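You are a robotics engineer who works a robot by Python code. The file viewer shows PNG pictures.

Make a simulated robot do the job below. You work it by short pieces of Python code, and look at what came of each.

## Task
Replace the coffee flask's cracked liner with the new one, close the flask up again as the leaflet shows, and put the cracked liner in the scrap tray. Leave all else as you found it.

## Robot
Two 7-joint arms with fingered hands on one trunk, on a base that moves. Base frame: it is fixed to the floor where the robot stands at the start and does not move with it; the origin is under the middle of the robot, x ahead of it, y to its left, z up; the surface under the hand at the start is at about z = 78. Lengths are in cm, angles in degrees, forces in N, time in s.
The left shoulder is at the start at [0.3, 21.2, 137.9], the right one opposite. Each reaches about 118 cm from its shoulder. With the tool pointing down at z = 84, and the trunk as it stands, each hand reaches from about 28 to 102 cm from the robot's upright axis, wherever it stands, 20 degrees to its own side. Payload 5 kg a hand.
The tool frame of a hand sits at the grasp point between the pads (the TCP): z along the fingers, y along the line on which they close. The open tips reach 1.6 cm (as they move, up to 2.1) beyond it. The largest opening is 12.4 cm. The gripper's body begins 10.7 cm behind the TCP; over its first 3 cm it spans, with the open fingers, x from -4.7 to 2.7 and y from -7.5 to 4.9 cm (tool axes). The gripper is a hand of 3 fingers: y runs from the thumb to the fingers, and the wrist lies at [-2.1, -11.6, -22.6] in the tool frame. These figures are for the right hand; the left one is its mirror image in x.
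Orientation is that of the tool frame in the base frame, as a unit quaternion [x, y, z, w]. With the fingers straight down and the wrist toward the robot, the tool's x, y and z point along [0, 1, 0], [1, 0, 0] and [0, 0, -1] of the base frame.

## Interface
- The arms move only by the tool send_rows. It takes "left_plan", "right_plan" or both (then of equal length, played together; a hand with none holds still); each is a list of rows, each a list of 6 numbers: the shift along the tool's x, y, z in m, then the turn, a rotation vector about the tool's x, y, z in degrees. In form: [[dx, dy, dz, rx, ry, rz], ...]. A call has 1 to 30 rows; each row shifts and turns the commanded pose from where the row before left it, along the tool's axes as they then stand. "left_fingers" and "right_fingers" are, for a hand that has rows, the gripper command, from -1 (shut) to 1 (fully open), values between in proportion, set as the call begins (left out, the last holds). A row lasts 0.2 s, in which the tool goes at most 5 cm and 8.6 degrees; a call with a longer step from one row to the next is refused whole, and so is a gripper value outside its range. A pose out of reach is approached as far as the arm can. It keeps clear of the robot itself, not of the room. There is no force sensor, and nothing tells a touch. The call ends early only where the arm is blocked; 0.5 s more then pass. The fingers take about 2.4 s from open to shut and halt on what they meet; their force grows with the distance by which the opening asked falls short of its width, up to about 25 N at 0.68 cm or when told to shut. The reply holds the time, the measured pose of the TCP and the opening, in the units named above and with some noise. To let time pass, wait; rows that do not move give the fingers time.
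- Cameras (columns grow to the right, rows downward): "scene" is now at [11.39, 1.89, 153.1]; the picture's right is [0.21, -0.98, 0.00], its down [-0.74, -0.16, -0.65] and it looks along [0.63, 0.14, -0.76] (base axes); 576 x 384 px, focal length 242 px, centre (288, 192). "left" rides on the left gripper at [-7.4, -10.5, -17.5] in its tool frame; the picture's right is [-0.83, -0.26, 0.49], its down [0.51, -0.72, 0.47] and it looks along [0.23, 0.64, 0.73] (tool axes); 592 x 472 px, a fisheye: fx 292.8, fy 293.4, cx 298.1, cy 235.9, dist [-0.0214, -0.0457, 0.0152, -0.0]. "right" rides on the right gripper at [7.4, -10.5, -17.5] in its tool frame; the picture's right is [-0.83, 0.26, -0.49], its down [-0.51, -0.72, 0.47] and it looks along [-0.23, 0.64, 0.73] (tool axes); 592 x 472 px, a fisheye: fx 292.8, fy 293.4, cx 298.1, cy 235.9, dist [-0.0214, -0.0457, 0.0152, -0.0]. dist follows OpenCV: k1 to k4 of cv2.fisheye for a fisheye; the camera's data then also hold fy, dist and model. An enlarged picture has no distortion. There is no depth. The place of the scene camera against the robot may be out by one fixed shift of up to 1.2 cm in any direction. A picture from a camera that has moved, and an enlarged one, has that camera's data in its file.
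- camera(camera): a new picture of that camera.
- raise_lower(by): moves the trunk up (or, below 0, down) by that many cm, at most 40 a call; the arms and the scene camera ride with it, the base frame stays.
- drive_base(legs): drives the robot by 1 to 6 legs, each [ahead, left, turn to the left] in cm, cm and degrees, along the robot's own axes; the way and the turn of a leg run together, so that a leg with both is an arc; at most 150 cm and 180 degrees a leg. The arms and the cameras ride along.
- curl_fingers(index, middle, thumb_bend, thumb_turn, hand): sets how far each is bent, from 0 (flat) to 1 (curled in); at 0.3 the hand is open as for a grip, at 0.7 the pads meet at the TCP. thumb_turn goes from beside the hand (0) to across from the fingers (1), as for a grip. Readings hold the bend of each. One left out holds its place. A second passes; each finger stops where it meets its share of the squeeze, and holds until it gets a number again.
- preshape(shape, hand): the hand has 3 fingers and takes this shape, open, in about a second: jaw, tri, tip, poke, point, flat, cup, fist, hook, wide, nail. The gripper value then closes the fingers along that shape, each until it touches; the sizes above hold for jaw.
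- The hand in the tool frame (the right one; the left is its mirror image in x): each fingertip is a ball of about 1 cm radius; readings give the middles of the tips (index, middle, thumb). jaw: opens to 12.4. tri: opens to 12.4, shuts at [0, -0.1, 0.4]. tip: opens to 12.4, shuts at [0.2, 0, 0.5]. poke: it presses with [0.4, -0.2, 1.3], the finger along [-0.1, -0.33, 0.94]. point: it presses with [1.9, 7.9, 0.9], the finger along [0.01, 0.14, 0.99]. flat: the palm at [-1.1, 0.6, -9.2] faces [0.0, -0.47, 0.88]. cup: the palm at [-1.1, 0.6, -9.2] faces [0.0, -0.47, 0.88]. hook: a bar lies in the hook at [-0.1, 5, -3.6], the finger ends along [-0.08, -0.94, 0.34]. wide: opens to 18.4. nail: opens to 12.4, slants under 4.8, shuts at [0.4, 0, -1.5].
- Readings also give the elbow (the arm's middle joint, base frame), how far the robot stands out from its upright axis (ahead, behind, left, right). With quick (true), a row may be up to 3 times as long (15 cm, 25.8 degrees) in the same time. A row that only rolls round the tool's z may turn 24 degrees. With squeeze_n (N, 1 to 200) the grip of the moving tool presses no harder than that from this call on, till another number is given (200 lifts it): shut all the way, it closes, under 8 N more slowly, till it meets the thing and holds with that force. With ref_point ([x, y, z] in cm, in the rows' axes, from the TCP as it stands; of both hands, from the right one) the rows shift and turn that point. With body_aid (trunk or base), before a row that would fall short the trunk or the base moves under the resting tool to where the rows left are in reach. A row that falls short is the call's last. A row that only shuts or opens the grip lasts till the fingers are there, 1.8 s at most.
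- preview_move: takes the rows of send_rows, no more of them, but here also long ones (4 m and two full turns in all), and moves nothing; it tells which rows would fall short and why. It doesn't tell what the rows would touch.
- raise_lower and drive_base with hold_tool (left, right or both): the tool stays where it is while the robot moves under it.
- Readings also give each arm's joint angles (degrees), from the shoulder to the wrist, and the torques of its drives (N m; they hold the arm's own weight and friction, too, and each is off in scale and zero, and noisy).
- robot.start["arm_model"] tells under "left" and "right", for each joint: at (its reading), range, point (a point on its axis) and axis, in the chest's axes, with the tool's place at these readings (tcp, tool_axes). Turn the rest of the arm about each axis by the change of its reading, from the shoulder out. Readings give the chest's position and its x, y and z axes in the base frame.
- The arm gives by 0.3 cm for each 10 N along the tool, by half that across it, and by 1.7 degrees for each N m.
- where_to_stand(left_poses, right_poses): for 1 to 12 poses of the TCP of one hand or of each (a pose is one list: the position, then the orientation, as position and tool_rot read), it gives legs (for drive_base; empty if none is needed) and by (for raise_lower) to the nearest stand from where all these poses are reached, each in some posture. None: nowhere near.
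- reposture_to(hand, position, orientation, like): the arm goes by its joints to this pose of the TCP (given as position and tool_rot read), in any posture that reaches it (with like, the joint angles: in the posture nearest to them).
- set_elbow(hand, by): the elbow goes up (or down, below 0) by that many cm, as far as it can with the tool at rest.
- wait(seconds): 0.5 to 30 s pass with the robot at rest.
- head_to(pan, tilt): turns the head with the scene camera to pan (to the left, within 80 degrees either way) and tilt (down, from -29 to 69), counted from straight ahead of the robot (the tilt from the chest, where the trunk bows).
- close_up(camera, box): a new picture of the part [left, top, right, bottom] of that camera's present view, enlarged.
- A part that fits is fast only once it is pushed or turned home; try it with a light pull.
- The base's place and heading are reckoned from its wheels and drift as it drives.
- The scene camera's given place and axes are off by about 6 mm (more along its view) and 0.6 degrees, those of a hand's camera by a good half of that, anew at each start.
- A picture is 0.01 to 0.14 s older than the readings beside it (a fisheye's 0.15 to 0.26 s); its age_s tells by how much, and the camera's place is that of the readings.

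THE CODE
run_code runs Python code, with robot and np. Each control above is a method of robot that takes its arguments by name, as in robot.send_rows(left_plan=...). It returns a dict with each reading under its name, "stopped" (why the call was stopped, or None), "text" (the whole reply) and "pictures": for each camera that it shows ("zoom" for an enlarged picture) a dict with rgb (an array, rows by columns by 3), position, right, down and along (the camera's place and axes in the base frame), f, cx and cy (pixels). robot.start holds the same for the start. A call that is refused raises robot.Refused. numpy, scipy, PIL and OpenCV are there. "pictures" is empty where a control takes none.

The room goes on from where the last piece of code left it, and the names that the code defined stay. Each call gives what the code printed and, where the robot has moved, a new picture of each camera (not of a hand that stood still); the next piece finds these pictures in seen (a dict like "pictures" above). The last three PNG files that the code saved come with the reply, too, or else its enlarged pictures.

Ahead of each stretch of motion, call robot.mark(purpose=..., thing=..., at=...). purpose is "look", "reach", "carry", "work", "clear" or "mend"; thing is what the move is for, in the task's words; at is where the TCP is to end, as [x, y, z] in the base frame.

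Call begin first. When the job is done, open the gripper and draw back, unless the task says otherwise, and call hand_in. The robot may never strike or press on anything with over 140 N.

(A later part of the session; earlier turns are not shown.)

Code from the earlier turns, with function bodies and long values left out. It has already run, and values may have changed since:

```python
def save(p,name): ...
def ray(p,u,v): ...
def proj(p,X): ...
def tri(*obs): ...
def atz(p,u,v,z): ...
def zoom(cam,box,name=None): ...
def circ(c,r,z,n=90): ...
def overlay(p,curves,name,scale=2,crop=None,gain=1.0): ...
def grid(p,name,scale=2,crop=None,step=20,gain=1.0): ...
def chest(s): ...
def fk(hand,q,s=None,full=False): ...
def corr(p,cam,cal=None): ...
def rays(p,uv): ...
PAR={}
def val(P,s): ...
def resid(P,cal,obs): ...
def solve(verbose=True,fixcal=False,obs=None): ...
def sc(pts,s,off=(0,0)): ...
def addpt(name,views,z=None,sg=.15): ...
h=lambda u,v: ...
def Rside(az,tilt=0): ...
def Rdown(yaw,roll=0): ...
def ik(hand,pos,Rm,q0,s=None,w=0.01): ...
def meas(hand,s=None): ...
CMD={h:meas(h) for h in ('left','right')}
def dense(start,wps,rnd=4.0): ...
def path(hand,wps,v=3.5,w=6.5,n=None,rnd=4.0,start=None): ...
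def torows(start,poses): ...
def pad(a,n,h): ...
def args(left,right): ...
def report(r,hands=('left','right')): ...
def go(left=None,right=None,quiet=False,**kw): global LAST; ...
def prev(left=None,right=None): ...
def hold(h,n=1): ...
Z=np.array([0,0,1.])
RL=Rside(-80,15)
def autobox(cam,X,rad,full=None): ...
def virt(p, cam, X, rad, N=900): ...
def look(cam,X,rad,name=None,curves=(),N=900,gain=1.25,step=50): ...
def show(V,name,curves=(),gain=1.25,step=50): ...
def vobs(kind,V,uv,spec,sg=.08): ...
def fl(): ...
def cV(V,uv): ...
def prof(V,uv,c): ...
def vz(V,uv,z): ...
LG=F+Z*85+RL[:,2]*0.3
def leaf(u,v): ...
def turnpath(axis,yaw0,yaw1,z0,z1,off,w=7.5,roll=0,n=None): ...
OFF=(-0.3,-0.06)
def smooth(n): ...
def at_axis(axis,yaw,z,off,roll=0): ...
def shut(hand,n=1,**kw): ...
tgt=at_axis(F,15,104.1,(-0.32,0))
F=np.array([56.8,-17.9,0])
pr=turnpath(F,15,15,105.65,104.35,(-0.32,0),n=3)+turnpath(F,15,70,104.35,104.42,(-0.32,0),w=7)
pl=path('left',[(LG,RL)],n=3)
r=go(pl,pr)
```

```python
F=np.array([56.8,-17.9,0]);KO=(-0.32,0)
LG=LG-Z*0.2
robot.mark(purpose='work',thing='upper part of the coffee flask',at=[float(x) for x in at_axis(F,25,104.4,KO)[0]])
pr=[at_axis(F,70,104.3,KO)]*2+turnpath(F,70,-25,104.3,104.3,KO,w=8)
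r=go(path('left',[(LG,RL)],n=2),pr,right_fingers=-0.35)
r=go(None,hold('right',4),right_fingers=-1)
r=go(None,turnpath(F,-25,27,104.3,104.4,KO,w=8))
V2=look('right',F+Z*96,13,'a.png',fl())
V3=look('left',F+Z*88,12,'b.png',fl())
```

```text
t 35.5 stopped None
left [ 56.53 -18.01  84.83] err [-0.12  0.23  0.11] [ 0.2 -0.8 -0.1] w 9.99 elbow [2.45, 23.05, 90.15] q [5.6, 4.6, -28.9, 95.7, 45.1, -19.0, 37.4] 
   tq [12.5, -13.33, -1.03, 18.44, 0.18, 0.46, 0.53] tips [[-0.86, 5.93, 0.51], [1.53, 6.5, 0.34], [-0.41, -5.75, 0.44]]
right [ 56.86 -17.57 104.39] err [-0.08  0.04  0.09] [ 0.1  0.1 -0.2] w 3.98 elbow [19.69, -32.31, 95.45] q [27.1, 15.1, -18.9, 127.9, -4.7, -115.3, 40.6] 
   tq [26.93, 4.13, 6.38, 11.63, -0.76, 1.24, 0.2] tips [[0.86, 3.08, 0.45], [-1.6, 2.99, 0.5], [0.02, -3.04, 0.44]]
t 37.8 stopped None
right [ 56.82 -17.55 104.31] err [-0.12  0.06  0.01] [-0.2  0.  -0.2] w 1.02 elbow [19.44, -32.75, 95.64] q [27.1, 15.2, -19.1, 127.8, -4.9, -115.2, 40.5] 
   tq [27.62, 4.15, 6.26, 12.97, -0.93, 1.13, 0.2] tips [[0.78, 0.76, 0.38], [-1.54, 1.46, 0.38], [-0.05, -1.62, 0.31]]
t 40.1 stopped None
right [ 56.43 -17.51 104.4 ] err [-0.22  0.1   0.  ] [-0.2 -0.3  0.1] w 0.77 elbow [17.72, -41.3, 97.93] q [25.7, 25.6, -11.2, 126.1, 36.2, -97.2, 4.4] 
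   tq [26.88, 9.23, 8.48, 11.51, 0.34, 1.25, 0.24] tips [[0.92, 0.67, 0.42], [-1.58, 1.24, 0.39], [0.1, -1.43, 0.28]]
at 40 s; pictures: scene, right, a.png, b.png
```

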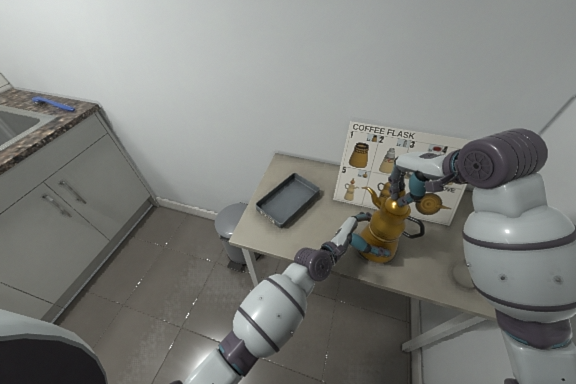

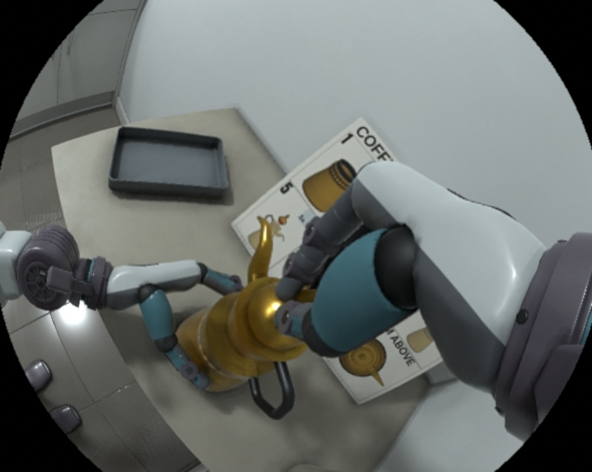

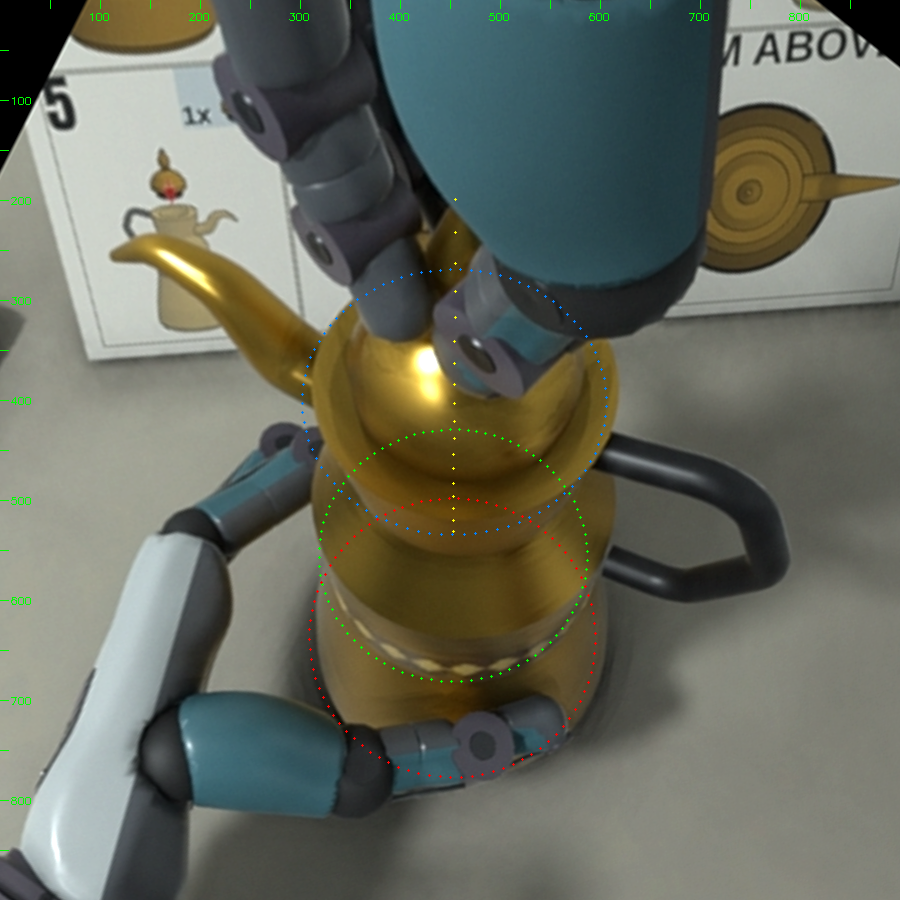

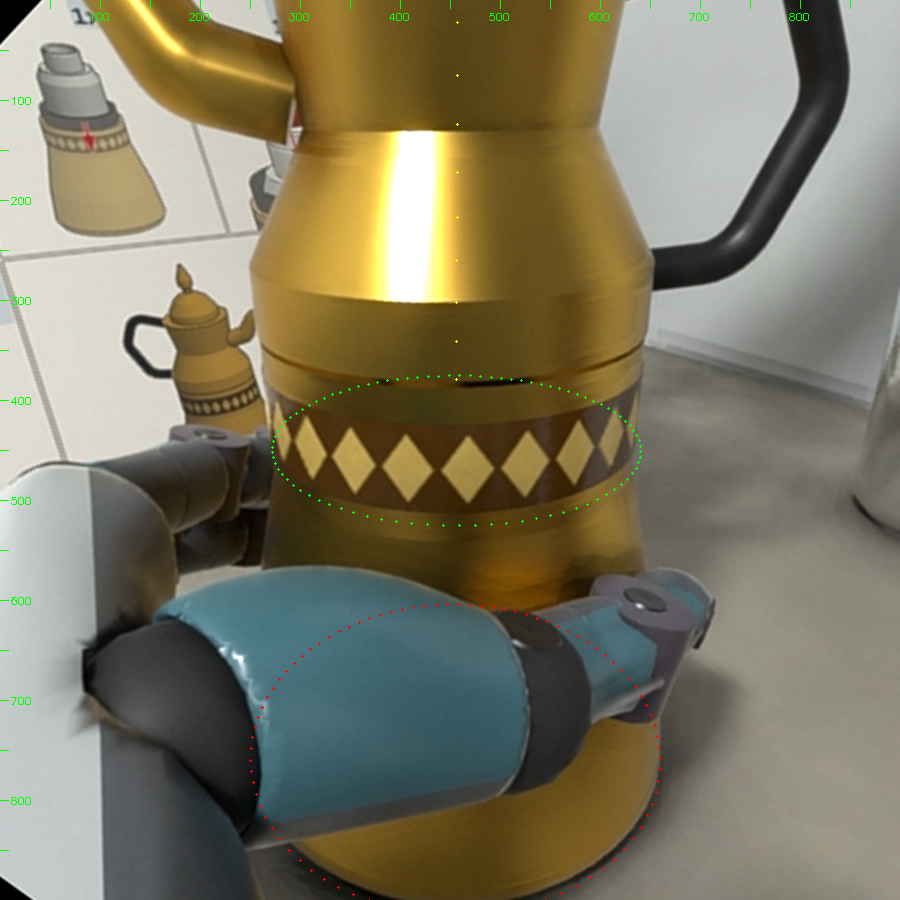

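```python
RL2=Rside(-80,8);LT=np.array([56.75,-18.1,91.85])
pl=hold('left',3)+path('left',[(LT,RL2)],n=8)
pr=[at_axis(F,27,104.35,KO)]*3
for s in smooth(9): pr.append(at_axis(F,27+(-20-27)*s,104.35+(101.3-104.35)*np.clip((s-.4)/.6,0,1),OFF))
prev(pl,pr)
robot.mark(purpose='reach',thing='upper part (left hand) and lid (right hand) of the coffee flask',at=[float(x) for x in pr[-1][0]])
r=go(pl,pr,left_fingers=0.95,right_fingers=0.2)
V1=look('left',F+Z*98,11,'a.png',fl())
V2=look('right',F+Z*96,13,'b.png',fl())
```

```text
every row is in reach
left fingertips at the last pose, as now bent (base frame): [[62.6, -17.6, 92.6], [63.1, -17.0, 90.2], [51.0, -19.4, 92.3]]
right fingertips at the last pose, as now bent (base frame): [[57.7, -16.9, 100.8], [57.5, -19.5, 100.8], [55.6, -16.9, 100.9]]
t 44.8 stopped None
left [ 56.73 -17.87  91.81] err [-0.02  0.23 -0.04] [ 0.1 -0.2  0.1] w 12.03 elbow [2.29, 23.5, 89.92] q [5.4, 4.5, -27.9, 101.4, 48.3, -20.4, 40.3] 
   tq [16.72, -12.37, -0.64, 19.53, 0.01, 1.25, -0.21] tips [[-0.84, 7.0, 0.39], [1.46, 7.09, 0.49], [-0.01, -7.16, 0.37]]
right [ 56.87 -17.52 101.2 ] err [-0.09  0.12 -0.1 ] [ 0.3  0.  -0.1] w 7.15 elbow [16.78, -33.32, 94.86] q [23.6, 16.3, -18.1, 127.2, -2.0, -109.0, 38.0] 
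   tq [26.57, 4.98, 5.94, 12.73, -0.68, 1.25, 0.12] tips [[0.88, 4.65, 0.52], [-1.57, 4.75, 0.51], [0.03, -4.79, 0.28]]
at 45 s; pictures: scene, right, left, a.png, b.png
```

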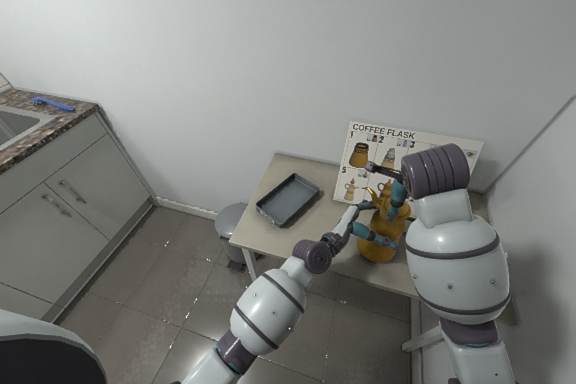

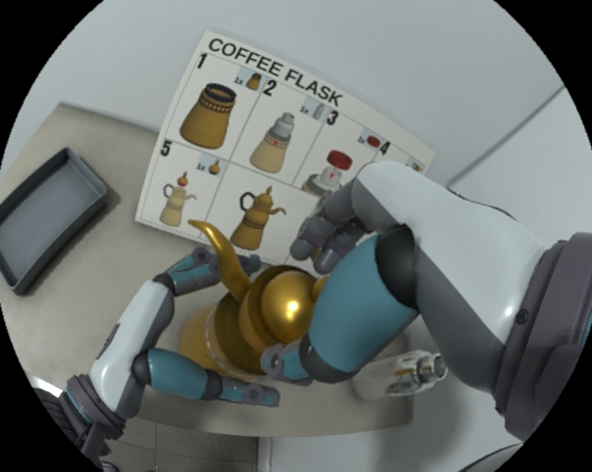

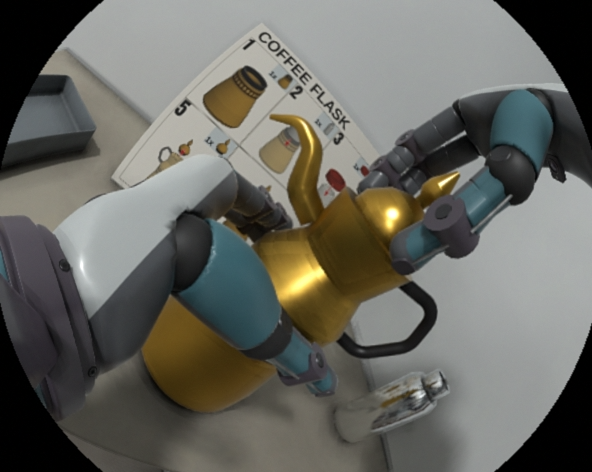

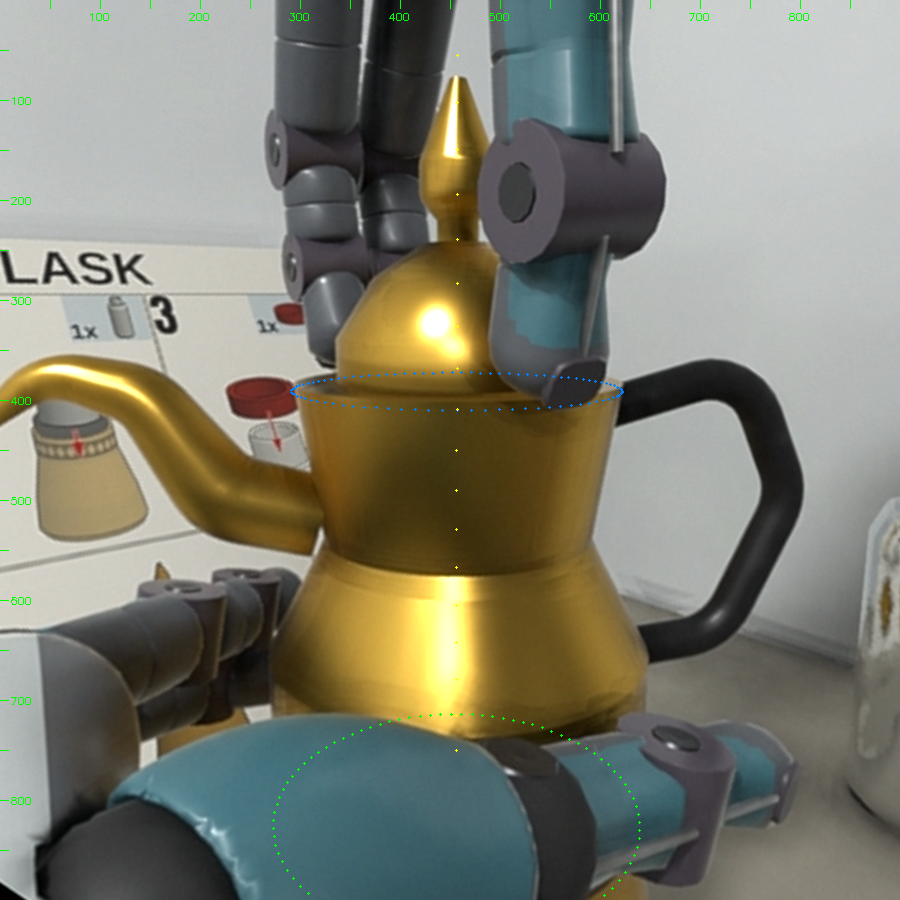

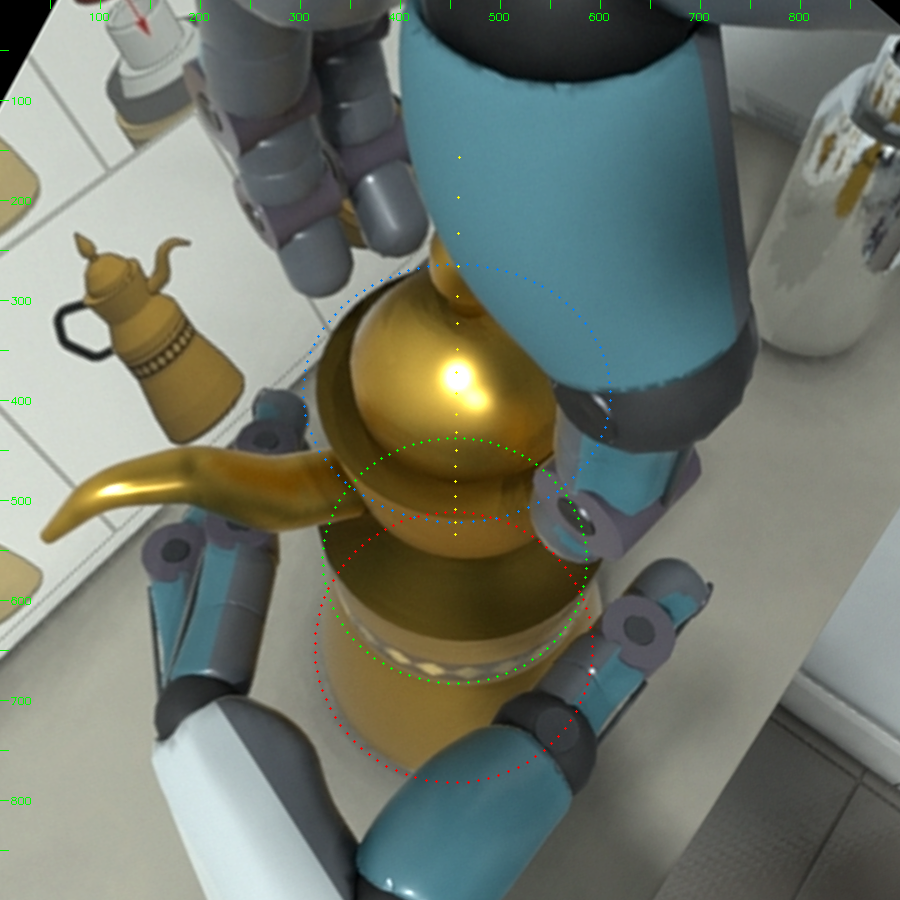

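```python
F=np.array([56.72,-17.95,0])
robot.mark(purpose='work',thing='lid of the coffee flask',at=[float(x) for x in at_axis(F,20,101.25,OFF)[0]])
r=go(hold('left',4),[at_axis(F,-20,101.2,OFF)]*4,left_fingers=-1,right_fingers=-1,squeeze_n=200)
Va=look('left',F+Z*100,8,'a.png',fl())
r=go(None,turnpath(F,-20,20,101.2,101.25,OFF,w=6))
report(r,['left'])
Vb=look('left',F+Z*100,8,'b.png',fl())
V2=look('right',F+Z*99,8,'c.png',fl())
```

```text
t 46.0 stopped None
left [ 56.69 -17.91  91.78] err [-0.06  0.19 -0.07] [ 0.1 -0.2  0.1] w 8.87 elbow [2.07, 23.28, 89.74] q [5.4, 4.5, -27.9, 101.4, 48.2, -20.4, 40.3] 
   tq [17.36, -14.21, -0.74, 19.93, 0.08, 1.02, -0.04] tips [[-0.96, 5.44, 0.43], [1.56, 5.53, 0.48], [0.05, -5.69, 0.26]]
right [ 56.85 -17.63 101.27] err [-0.03  0.06  0.07] [ 0.2 -0.   0.2] w 5.57 elbow [16.86, -33.34, 94.65] q [23.5, 16.4, -18.2, 127.3, -2.0, -108.8, 37.9] 
   tq [23.59, 3.89, 5.85, 12.78, -0.38, 0.63, 0.15] tips [[0.94, 3.47, 0.47], [-1.62, 3.85, 0.48], [0.06, -3.76, 0.22]]
t 48.2 stopped None
right [ 56.66 -17.38 101.3 ] err [-0.01  0.27  0.05] [ 0.5  0.2 -1.3] w 4.97 elbow [15.73, -40.71, 97.27] q [22.7, 25.2, -12.9, 126.1, 29.2, -94.7, 11.4] 
   tq [24.65, 14.18, 10.92, 11.48, -1.35, 0.48, -0.79] tips [[0.74, 3.5, 0.54], [-1.7, 3.66, 0.55], [1.6, -3.51, 0.31]]
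t 48.2 stopped None
left [ 56.65 -18.29  91.78] err [-0.1  -0.19 -0.07] [ 0.2 -0.2  1.1] w 8.44 elbow [1.85, 21.55, 90.09] q [4.4, 2.7, -27.0, 101.5, 46.1, -20.3, 40.5] 
   tq [16.02, -9.72, 3.7, 20.13, -0.26, 2.02, 0.05] tips [[-0.78, 4.93, 0.5], [1.68, 5.14, 0.55], [-0.09, -5.4, 0.4]]
at 48 s; pictures: scene, right, left, a.png, b.png, c.png
```

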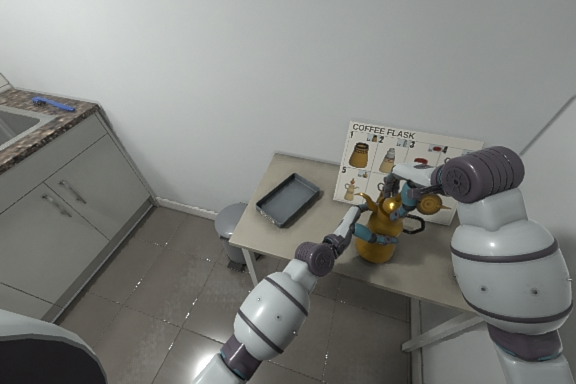

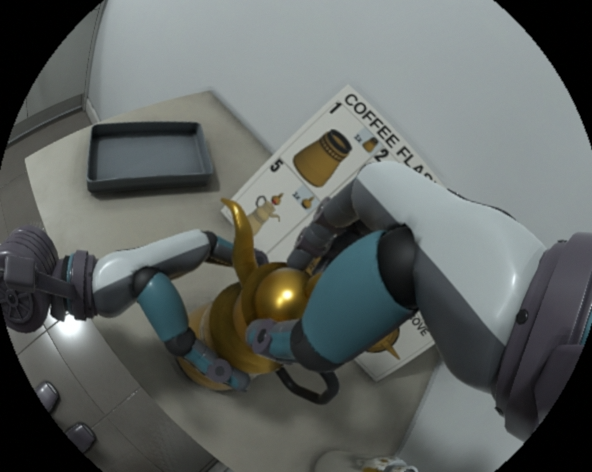

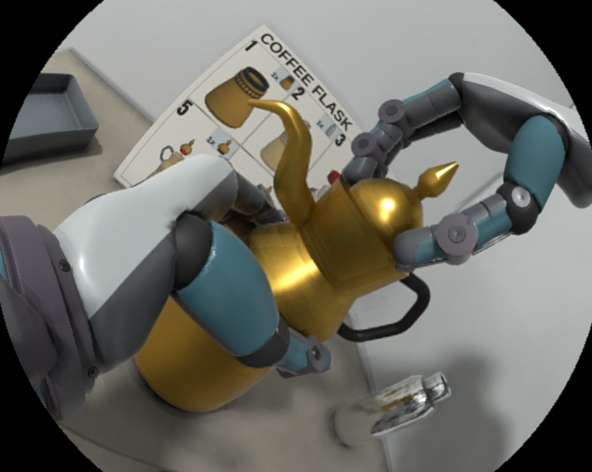

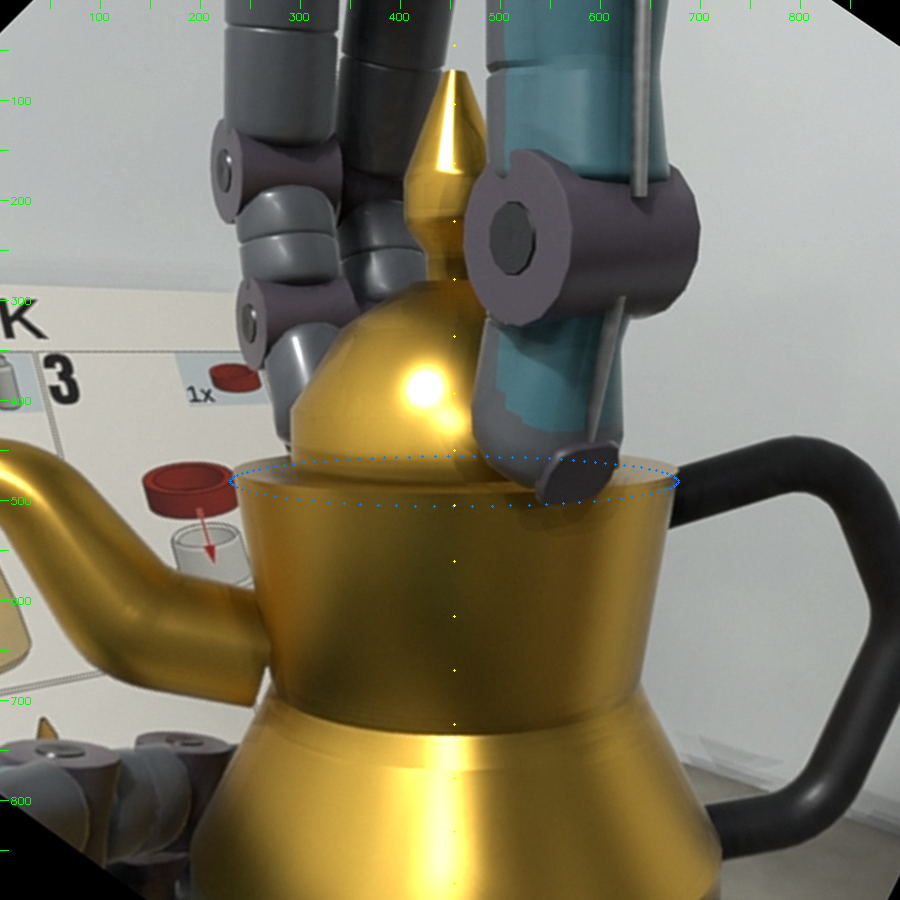

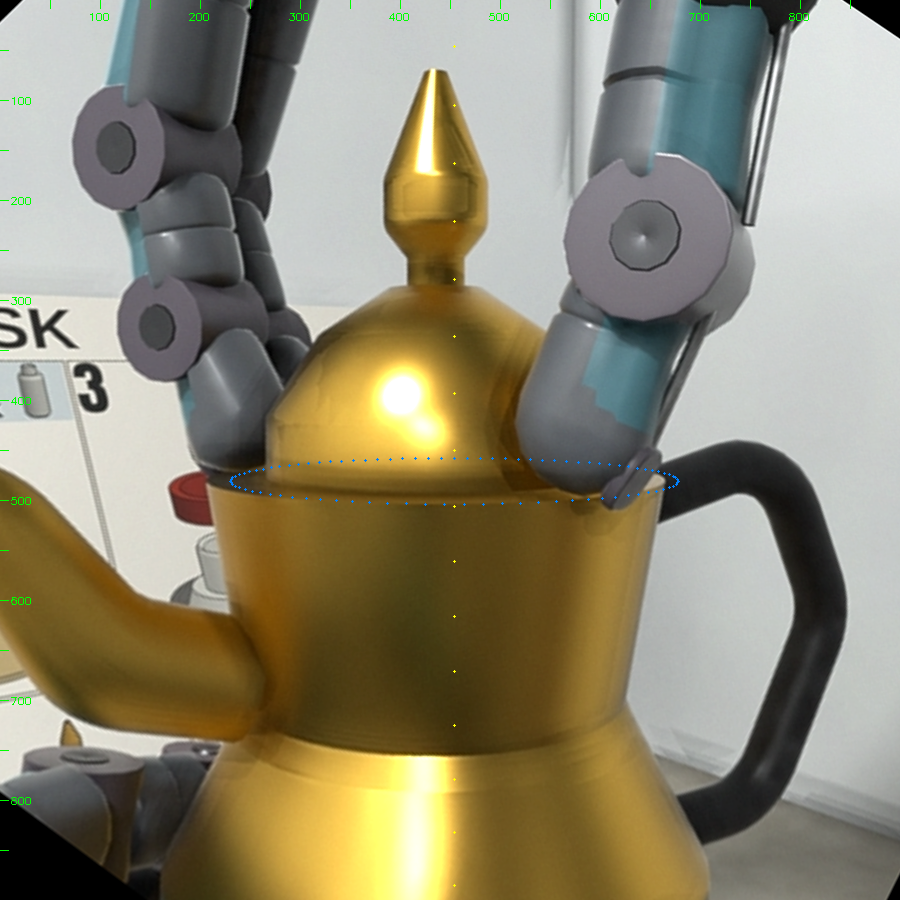

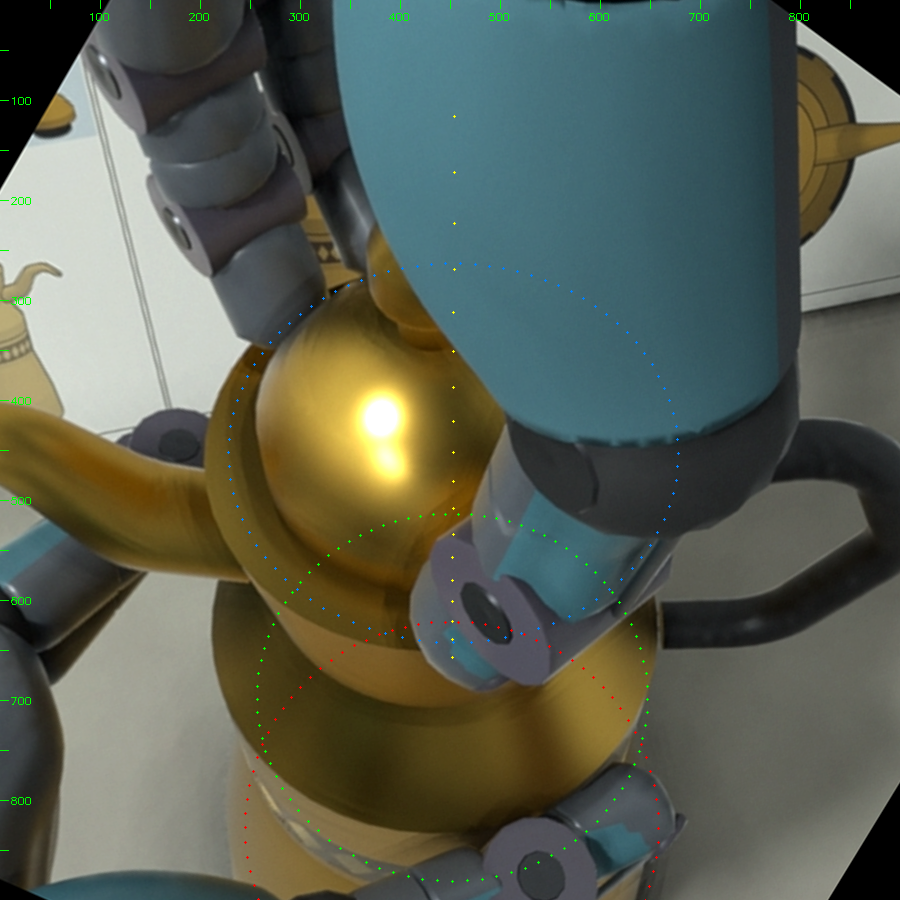

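```python
robot.mark(purpose='reach',thing='lid of the coffee flask',at=[float(x) for x in at_axis(F,-15,101.75,OFF)[0]])
r=go(None,turnpath(F,20,4,101.25,101.25,OFF,n=3),quiet=True)
r=go(None,hold('right',2)+turnpath(F,4,-15,101.25,101.75,OFF,n=4),right_fingers=0.1)
report(r,['left'])
Va=look('left',F+Z*100,8,'a.png',fl())
V2=look('right',F+Z*96,13,'b.png',fl())
```

```text
t 51.5 stopped None
right [ 56.74 -17.69 101.65] err [-0.12 -0.01 -0.1 ] [ 0.2 -0.1 -0.3] w 6.92 elbow [16.61, -34.57, 95.13] q [23.5, 17.6, -17.4, 128.1, 1.8, -107.4, 35.1] 
   tq [26.16, 5.81, 6.31, 12.72, -0.75, 1.12, 0.12] tips [[0.85, 4.38, 0.51], [-1.54, 4.4, 0.54], [-0.05, -4.58, 0.4]]
t 51.5 stopped None
left [ 56.66 -18.16  91.75] err [-0.09 -0.06 -0.1 ] [0.  0.3 0. ] w 8.15 elbow [2.09, 22.8, 89.91] q [5.1, 3.8, -27.5, 101.5, 47.7, -20.8, 40.7] 
   tq [14.25, -10.71, 0.66, 18.29, -0.18, 1.36, -0.13] tips [[-0.98, 5.03, 0.51], [1.49, 5.21, 0.48], [-0.03, -5.33, 0.43]]
at 52 s; pictures: scene, right, a.png, b.png
```

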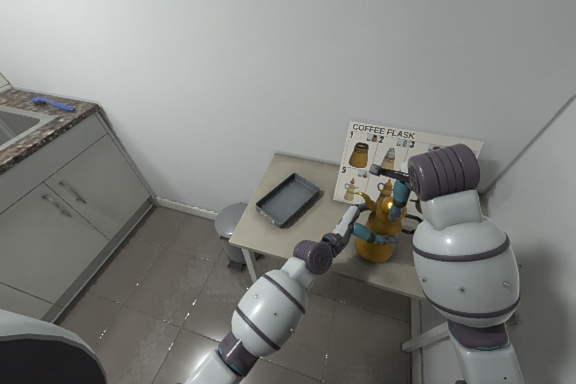

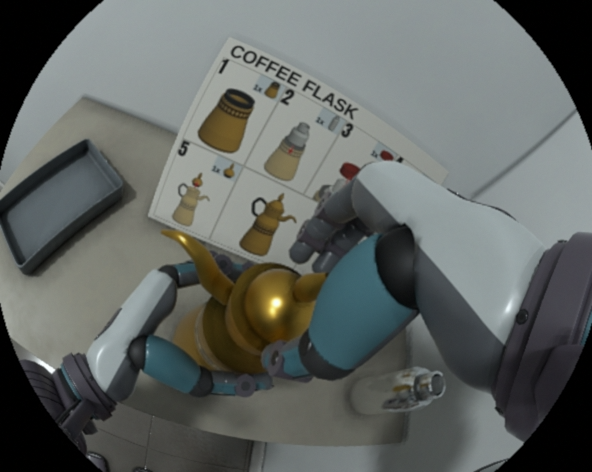

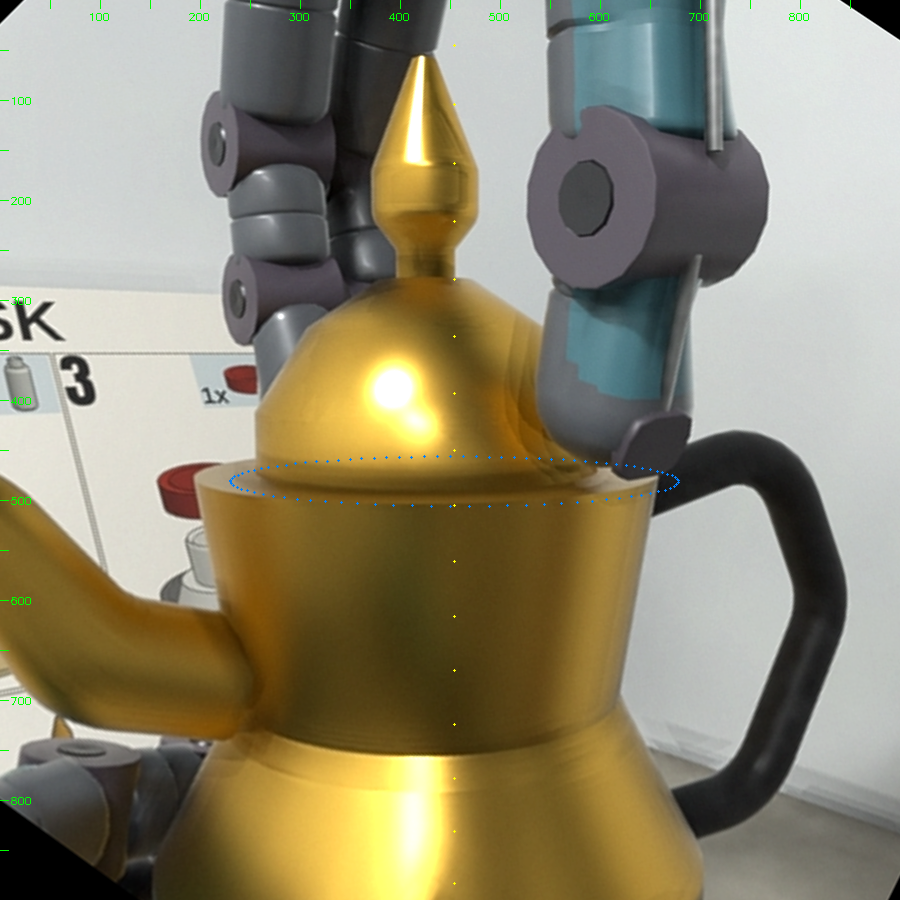

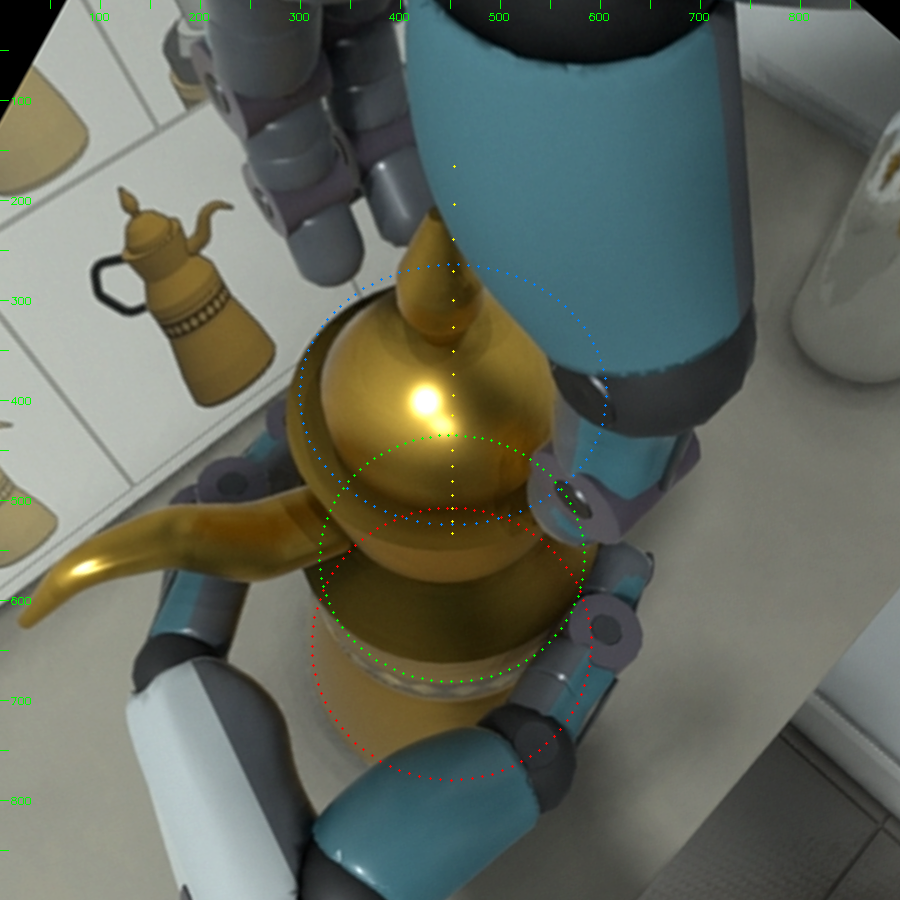

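```python
PAR.update(gx=56.6,gy=-17,gx2=56.6,gy2=-17,gtip=106.5,gzr=99.7,gzs=92.9,gx3=56.6,gy3=-17)
o2=[vobs('pt',Va,[(423,56)],('gx','gy','gtip'),.05),vobs('pt',V2,[(436,210)],('gx','gy','gtip'),.05),
vobs('cyl',Va,[(196,481),(657,476)],('gx2','gy2',3.9)),vobs('circ',Va,[(430,503),(300,498),(560,497)],('gx2','gy2','gzr',3.9)),
vobs('circ',V2,[(287,420),(440,549),(360,522),(510,531),(340,313)],('gx2','gy2','gzr',3.9)),
vobs('cyl',Va,[(153,895),(703,885)],('gx3','gy3',4.75)),vobs('circ',V2,[(445,662),(360,637),(510,646)],('gx3','gy3','gzs',4.75))]
solve(fixcal=True,obs=o2)
V5=look('left',F+Z*82,9,'a.png',fl(),gain=1.5)
S5=zoom('scene',[330,180,450,290]);overlay(corr(S5,'scene'),fl(),'b.png',2,None,1.4)
```

```text
gtip=106.64±0.04, gx=56.49±0.06, gx2=56.53±0.05, gx3=56.55±0.17, gy=-17.17±0.06, gy2=-17.31±0.06, gy3=-17.29±0.16, gzr=99.65±0.05, gzs=93.16±0.87
{'scene': [0.5, 0.06, 0.12, 0.37, -0.74, 0.5], 'right': [0.47, -0.16, -0.09, 0.02, 0.18, -0.09], 'left': [0.0, 0.17, -0.44, -0.08, -0.03, 0.08]}
rms cm [0.04, 0.04, 0.08, 0.01, 0.07, 0.02, 0.05]
at 52 s; pictures: a.png, b.png
```

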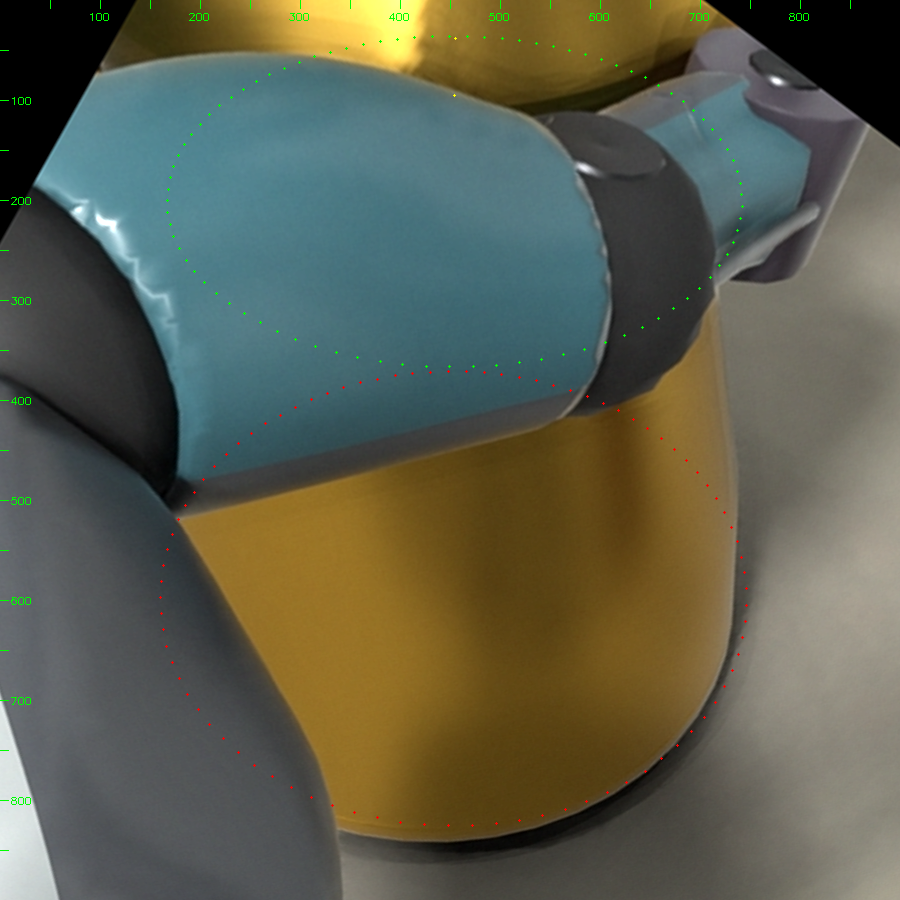

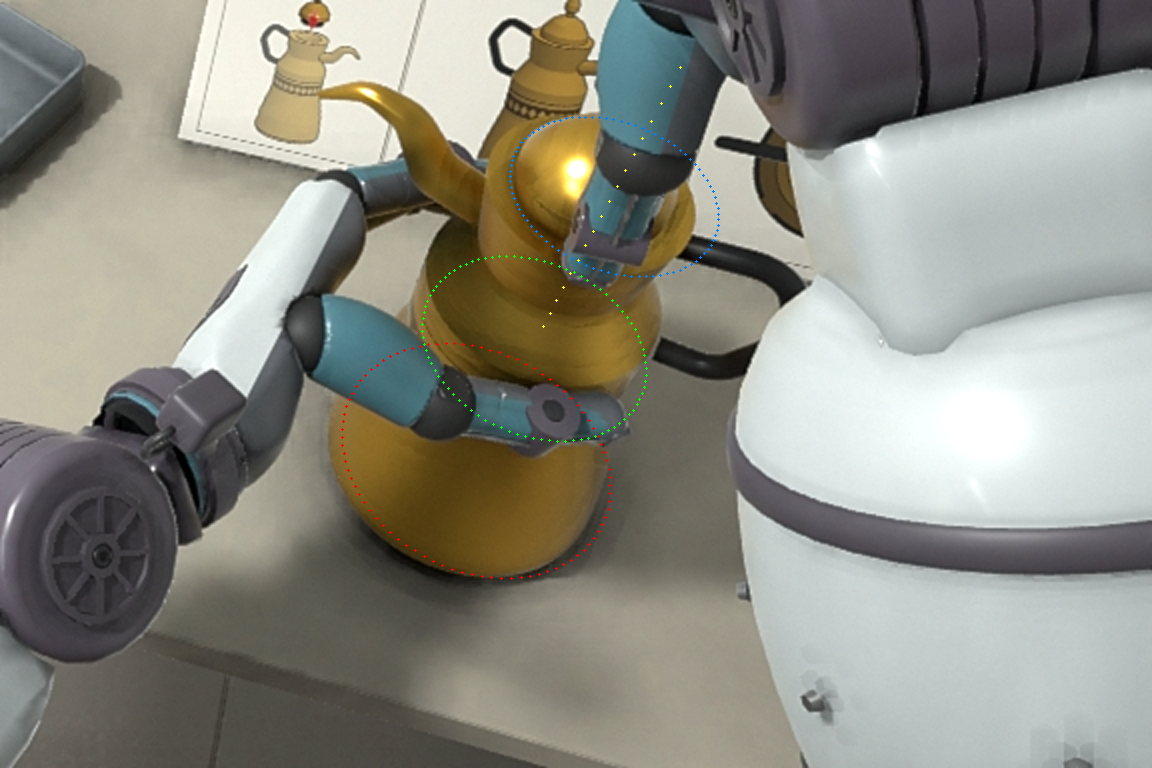

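```python
F=np.array([56.58,-17.2,0]);PAR.update(fx=F[0],fy=F[1])
robot.mark(purpose='work',thing='lid of the coffee flask',at=[float(x) for x in at_axis(F,10,101.65,OFF)[0]])
r=go(None,path('right',[at_axis(F,-15,101.65,OFF)],n=2),quiet=True)
r=go(None,hold('right',4),right_fingers=-1)
Va=look('left',F+Z*100,8,'a.png',fl())
r=go(None,turnpath(F,-15,10,101.65,101.65,OFF,w=6))
report(r,['left'])
Vb=look('left',F+Z*100,8,'b.png',fl())
```

```text
t 54.2 stopped None
right [ 56.4  -17.05 101.59] err [-0.32 -0.12 -0.06] [ 0.2 -0.  -0.1] w 4.56 elbow [17.28, -34.34, 95.07] q [23.6, 17.2, -18.2, 128.1, 1.1, -107.8, 35.3] 
   tq [24.02, 5.02, 5.59, 12.58, -0.6, 1.16, 0.12] tips [[0.9, 3.3, 0.57], [-1.61, 3.13, 0.56], [0.0, -3.59, 0.4]]
t 56.1 stopped None
right [ 56.44 -17.   101.87] err [-0.15 -0.11  0.22] [ 0.4 -0.2 -0.3] w 4.77 elbow [16.24, -39.1, 96.41] q [23.0, 22.8, -14.3, 127.7, 21.2, -98.4, 18.6] 
   tq [21.37, 7.72, 5.52, 11.11, 0.45, 0.64, -0.01] tips [[0.82, 3.19, 0.46], [-1.52, 3.04, 0.5], [-0.01, -3.57, 0.25]]
t 56.1 stopped None
left [ 56.63 -18.22  91.76] err [-0.12 -0.12 -0.09] [-0.1  0.   0.5] w 8.27 elbow [1.68, 22.81, 89.8] q [4.9, 3.6, -27.3, 101.5, 47.3, -20.7, 40.7] 
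   tq [14.85, -11.11, -0.66, 18.34, -0.48, 0.88, -0.22] tips [[-0.84, 5.05, 0.46], [1.49, 5.21, 0.48], [-0.03, -5.33, 0.43]]
at 56 s; pictures: scene, right, a.png, b.png
```

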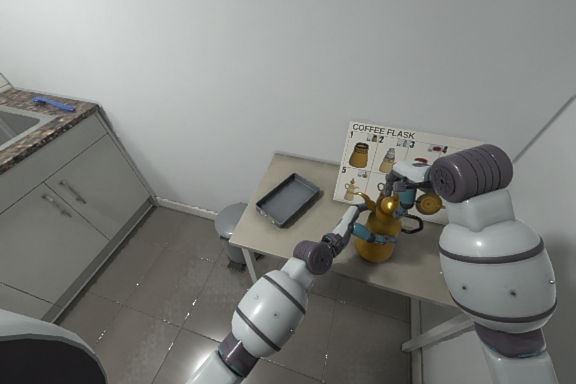

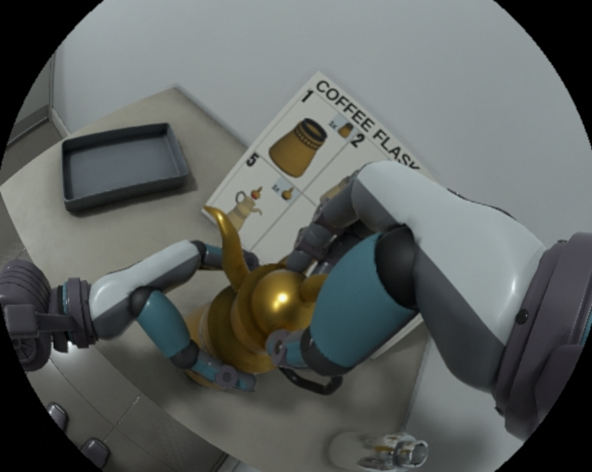

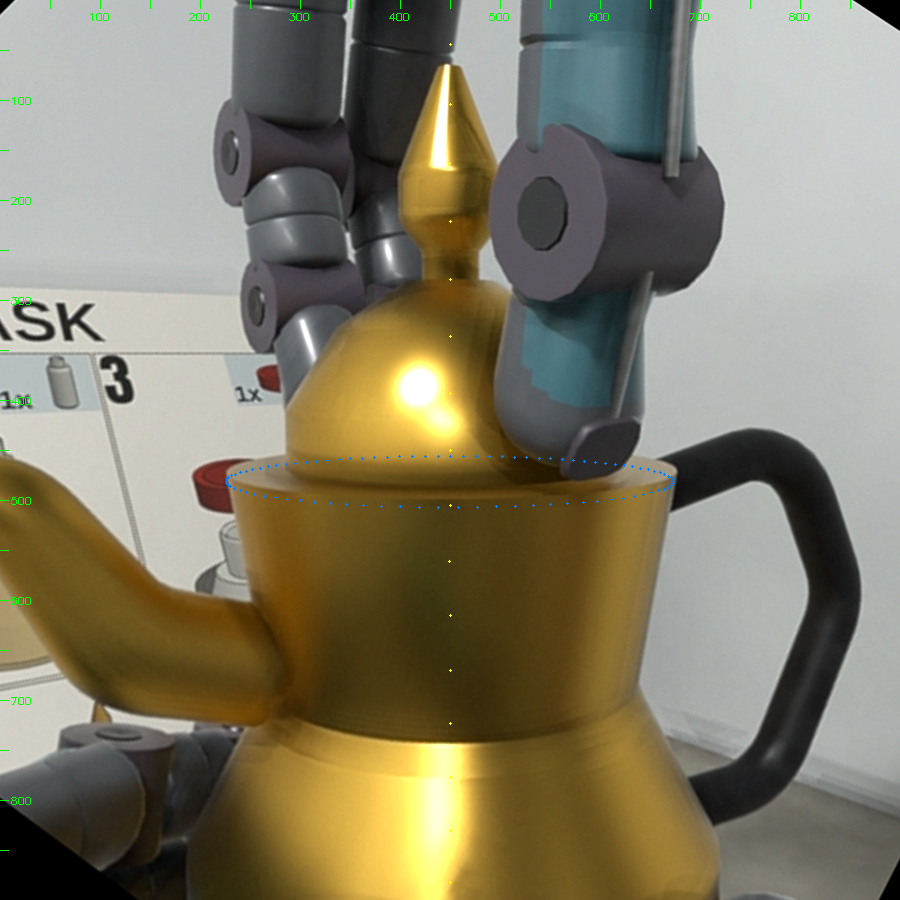

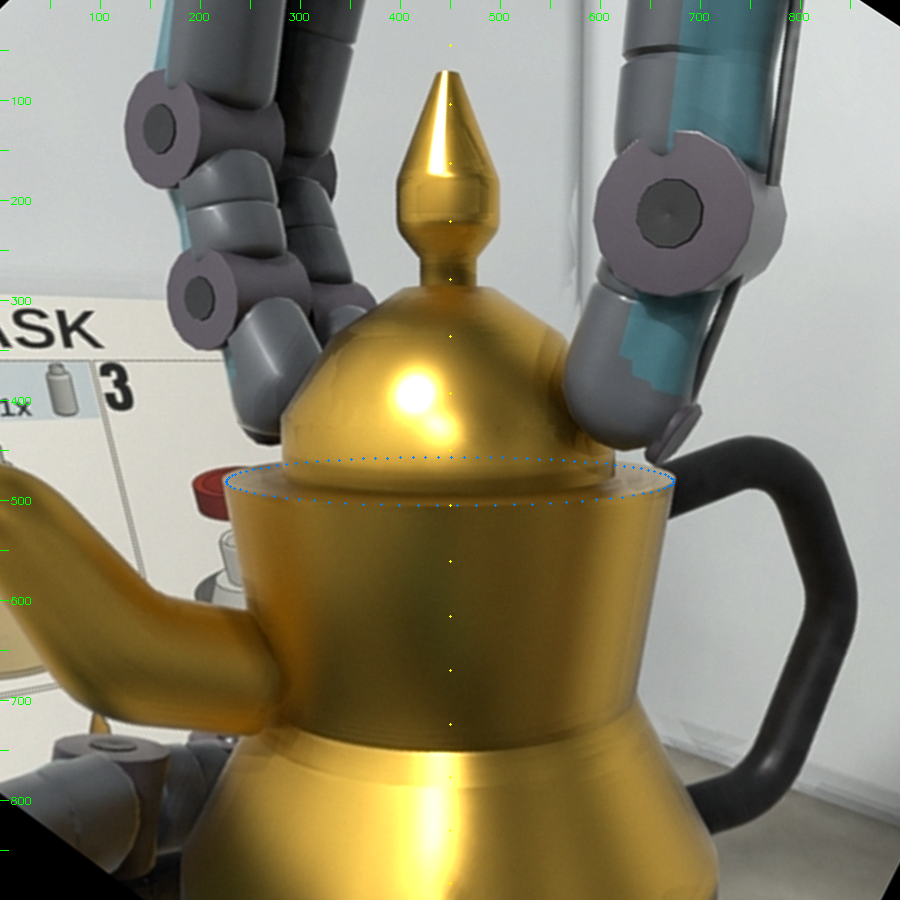

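```python
robot.mark(purpose='work',thing='lid of the coffee flask',at=[float(x) for x in at_axis(F,60,101.75,OFF)[0]])
Vc0=look('left',F+Z*100.5,4.5,'a.png',fl())
r=go(None,turnpath(F,10,60,101.65,101.75,OFF,w=8));print(r['stands out'])
Vc=look('left',F+Z*100.5,4.5,'b.png',fl())
```

```text
t 58.2 stopped None
right [ 56.3  -16.93 101.97] err [-0.05  0.07  0.22] [ 0.2 -0.1 -0.5] w 4.52 elbow [18.88, -45.61, 101.44] q [28.6, 31.7, -14.2, 117.3, 60.4, -91.3, -22.5] 
   tq [23.35, 13.44, 7.96, 9.7, 0.69, -0.4, 0.02] tips [[0.92, 3.24, 0.56], [-1.63, 3.09, 0.62], [0.08, -3.46, 0.4]]
[64.7, 26.0, 30.1, 54.6]
at 58 s; pictures: scene, right, a.png, b.png
```

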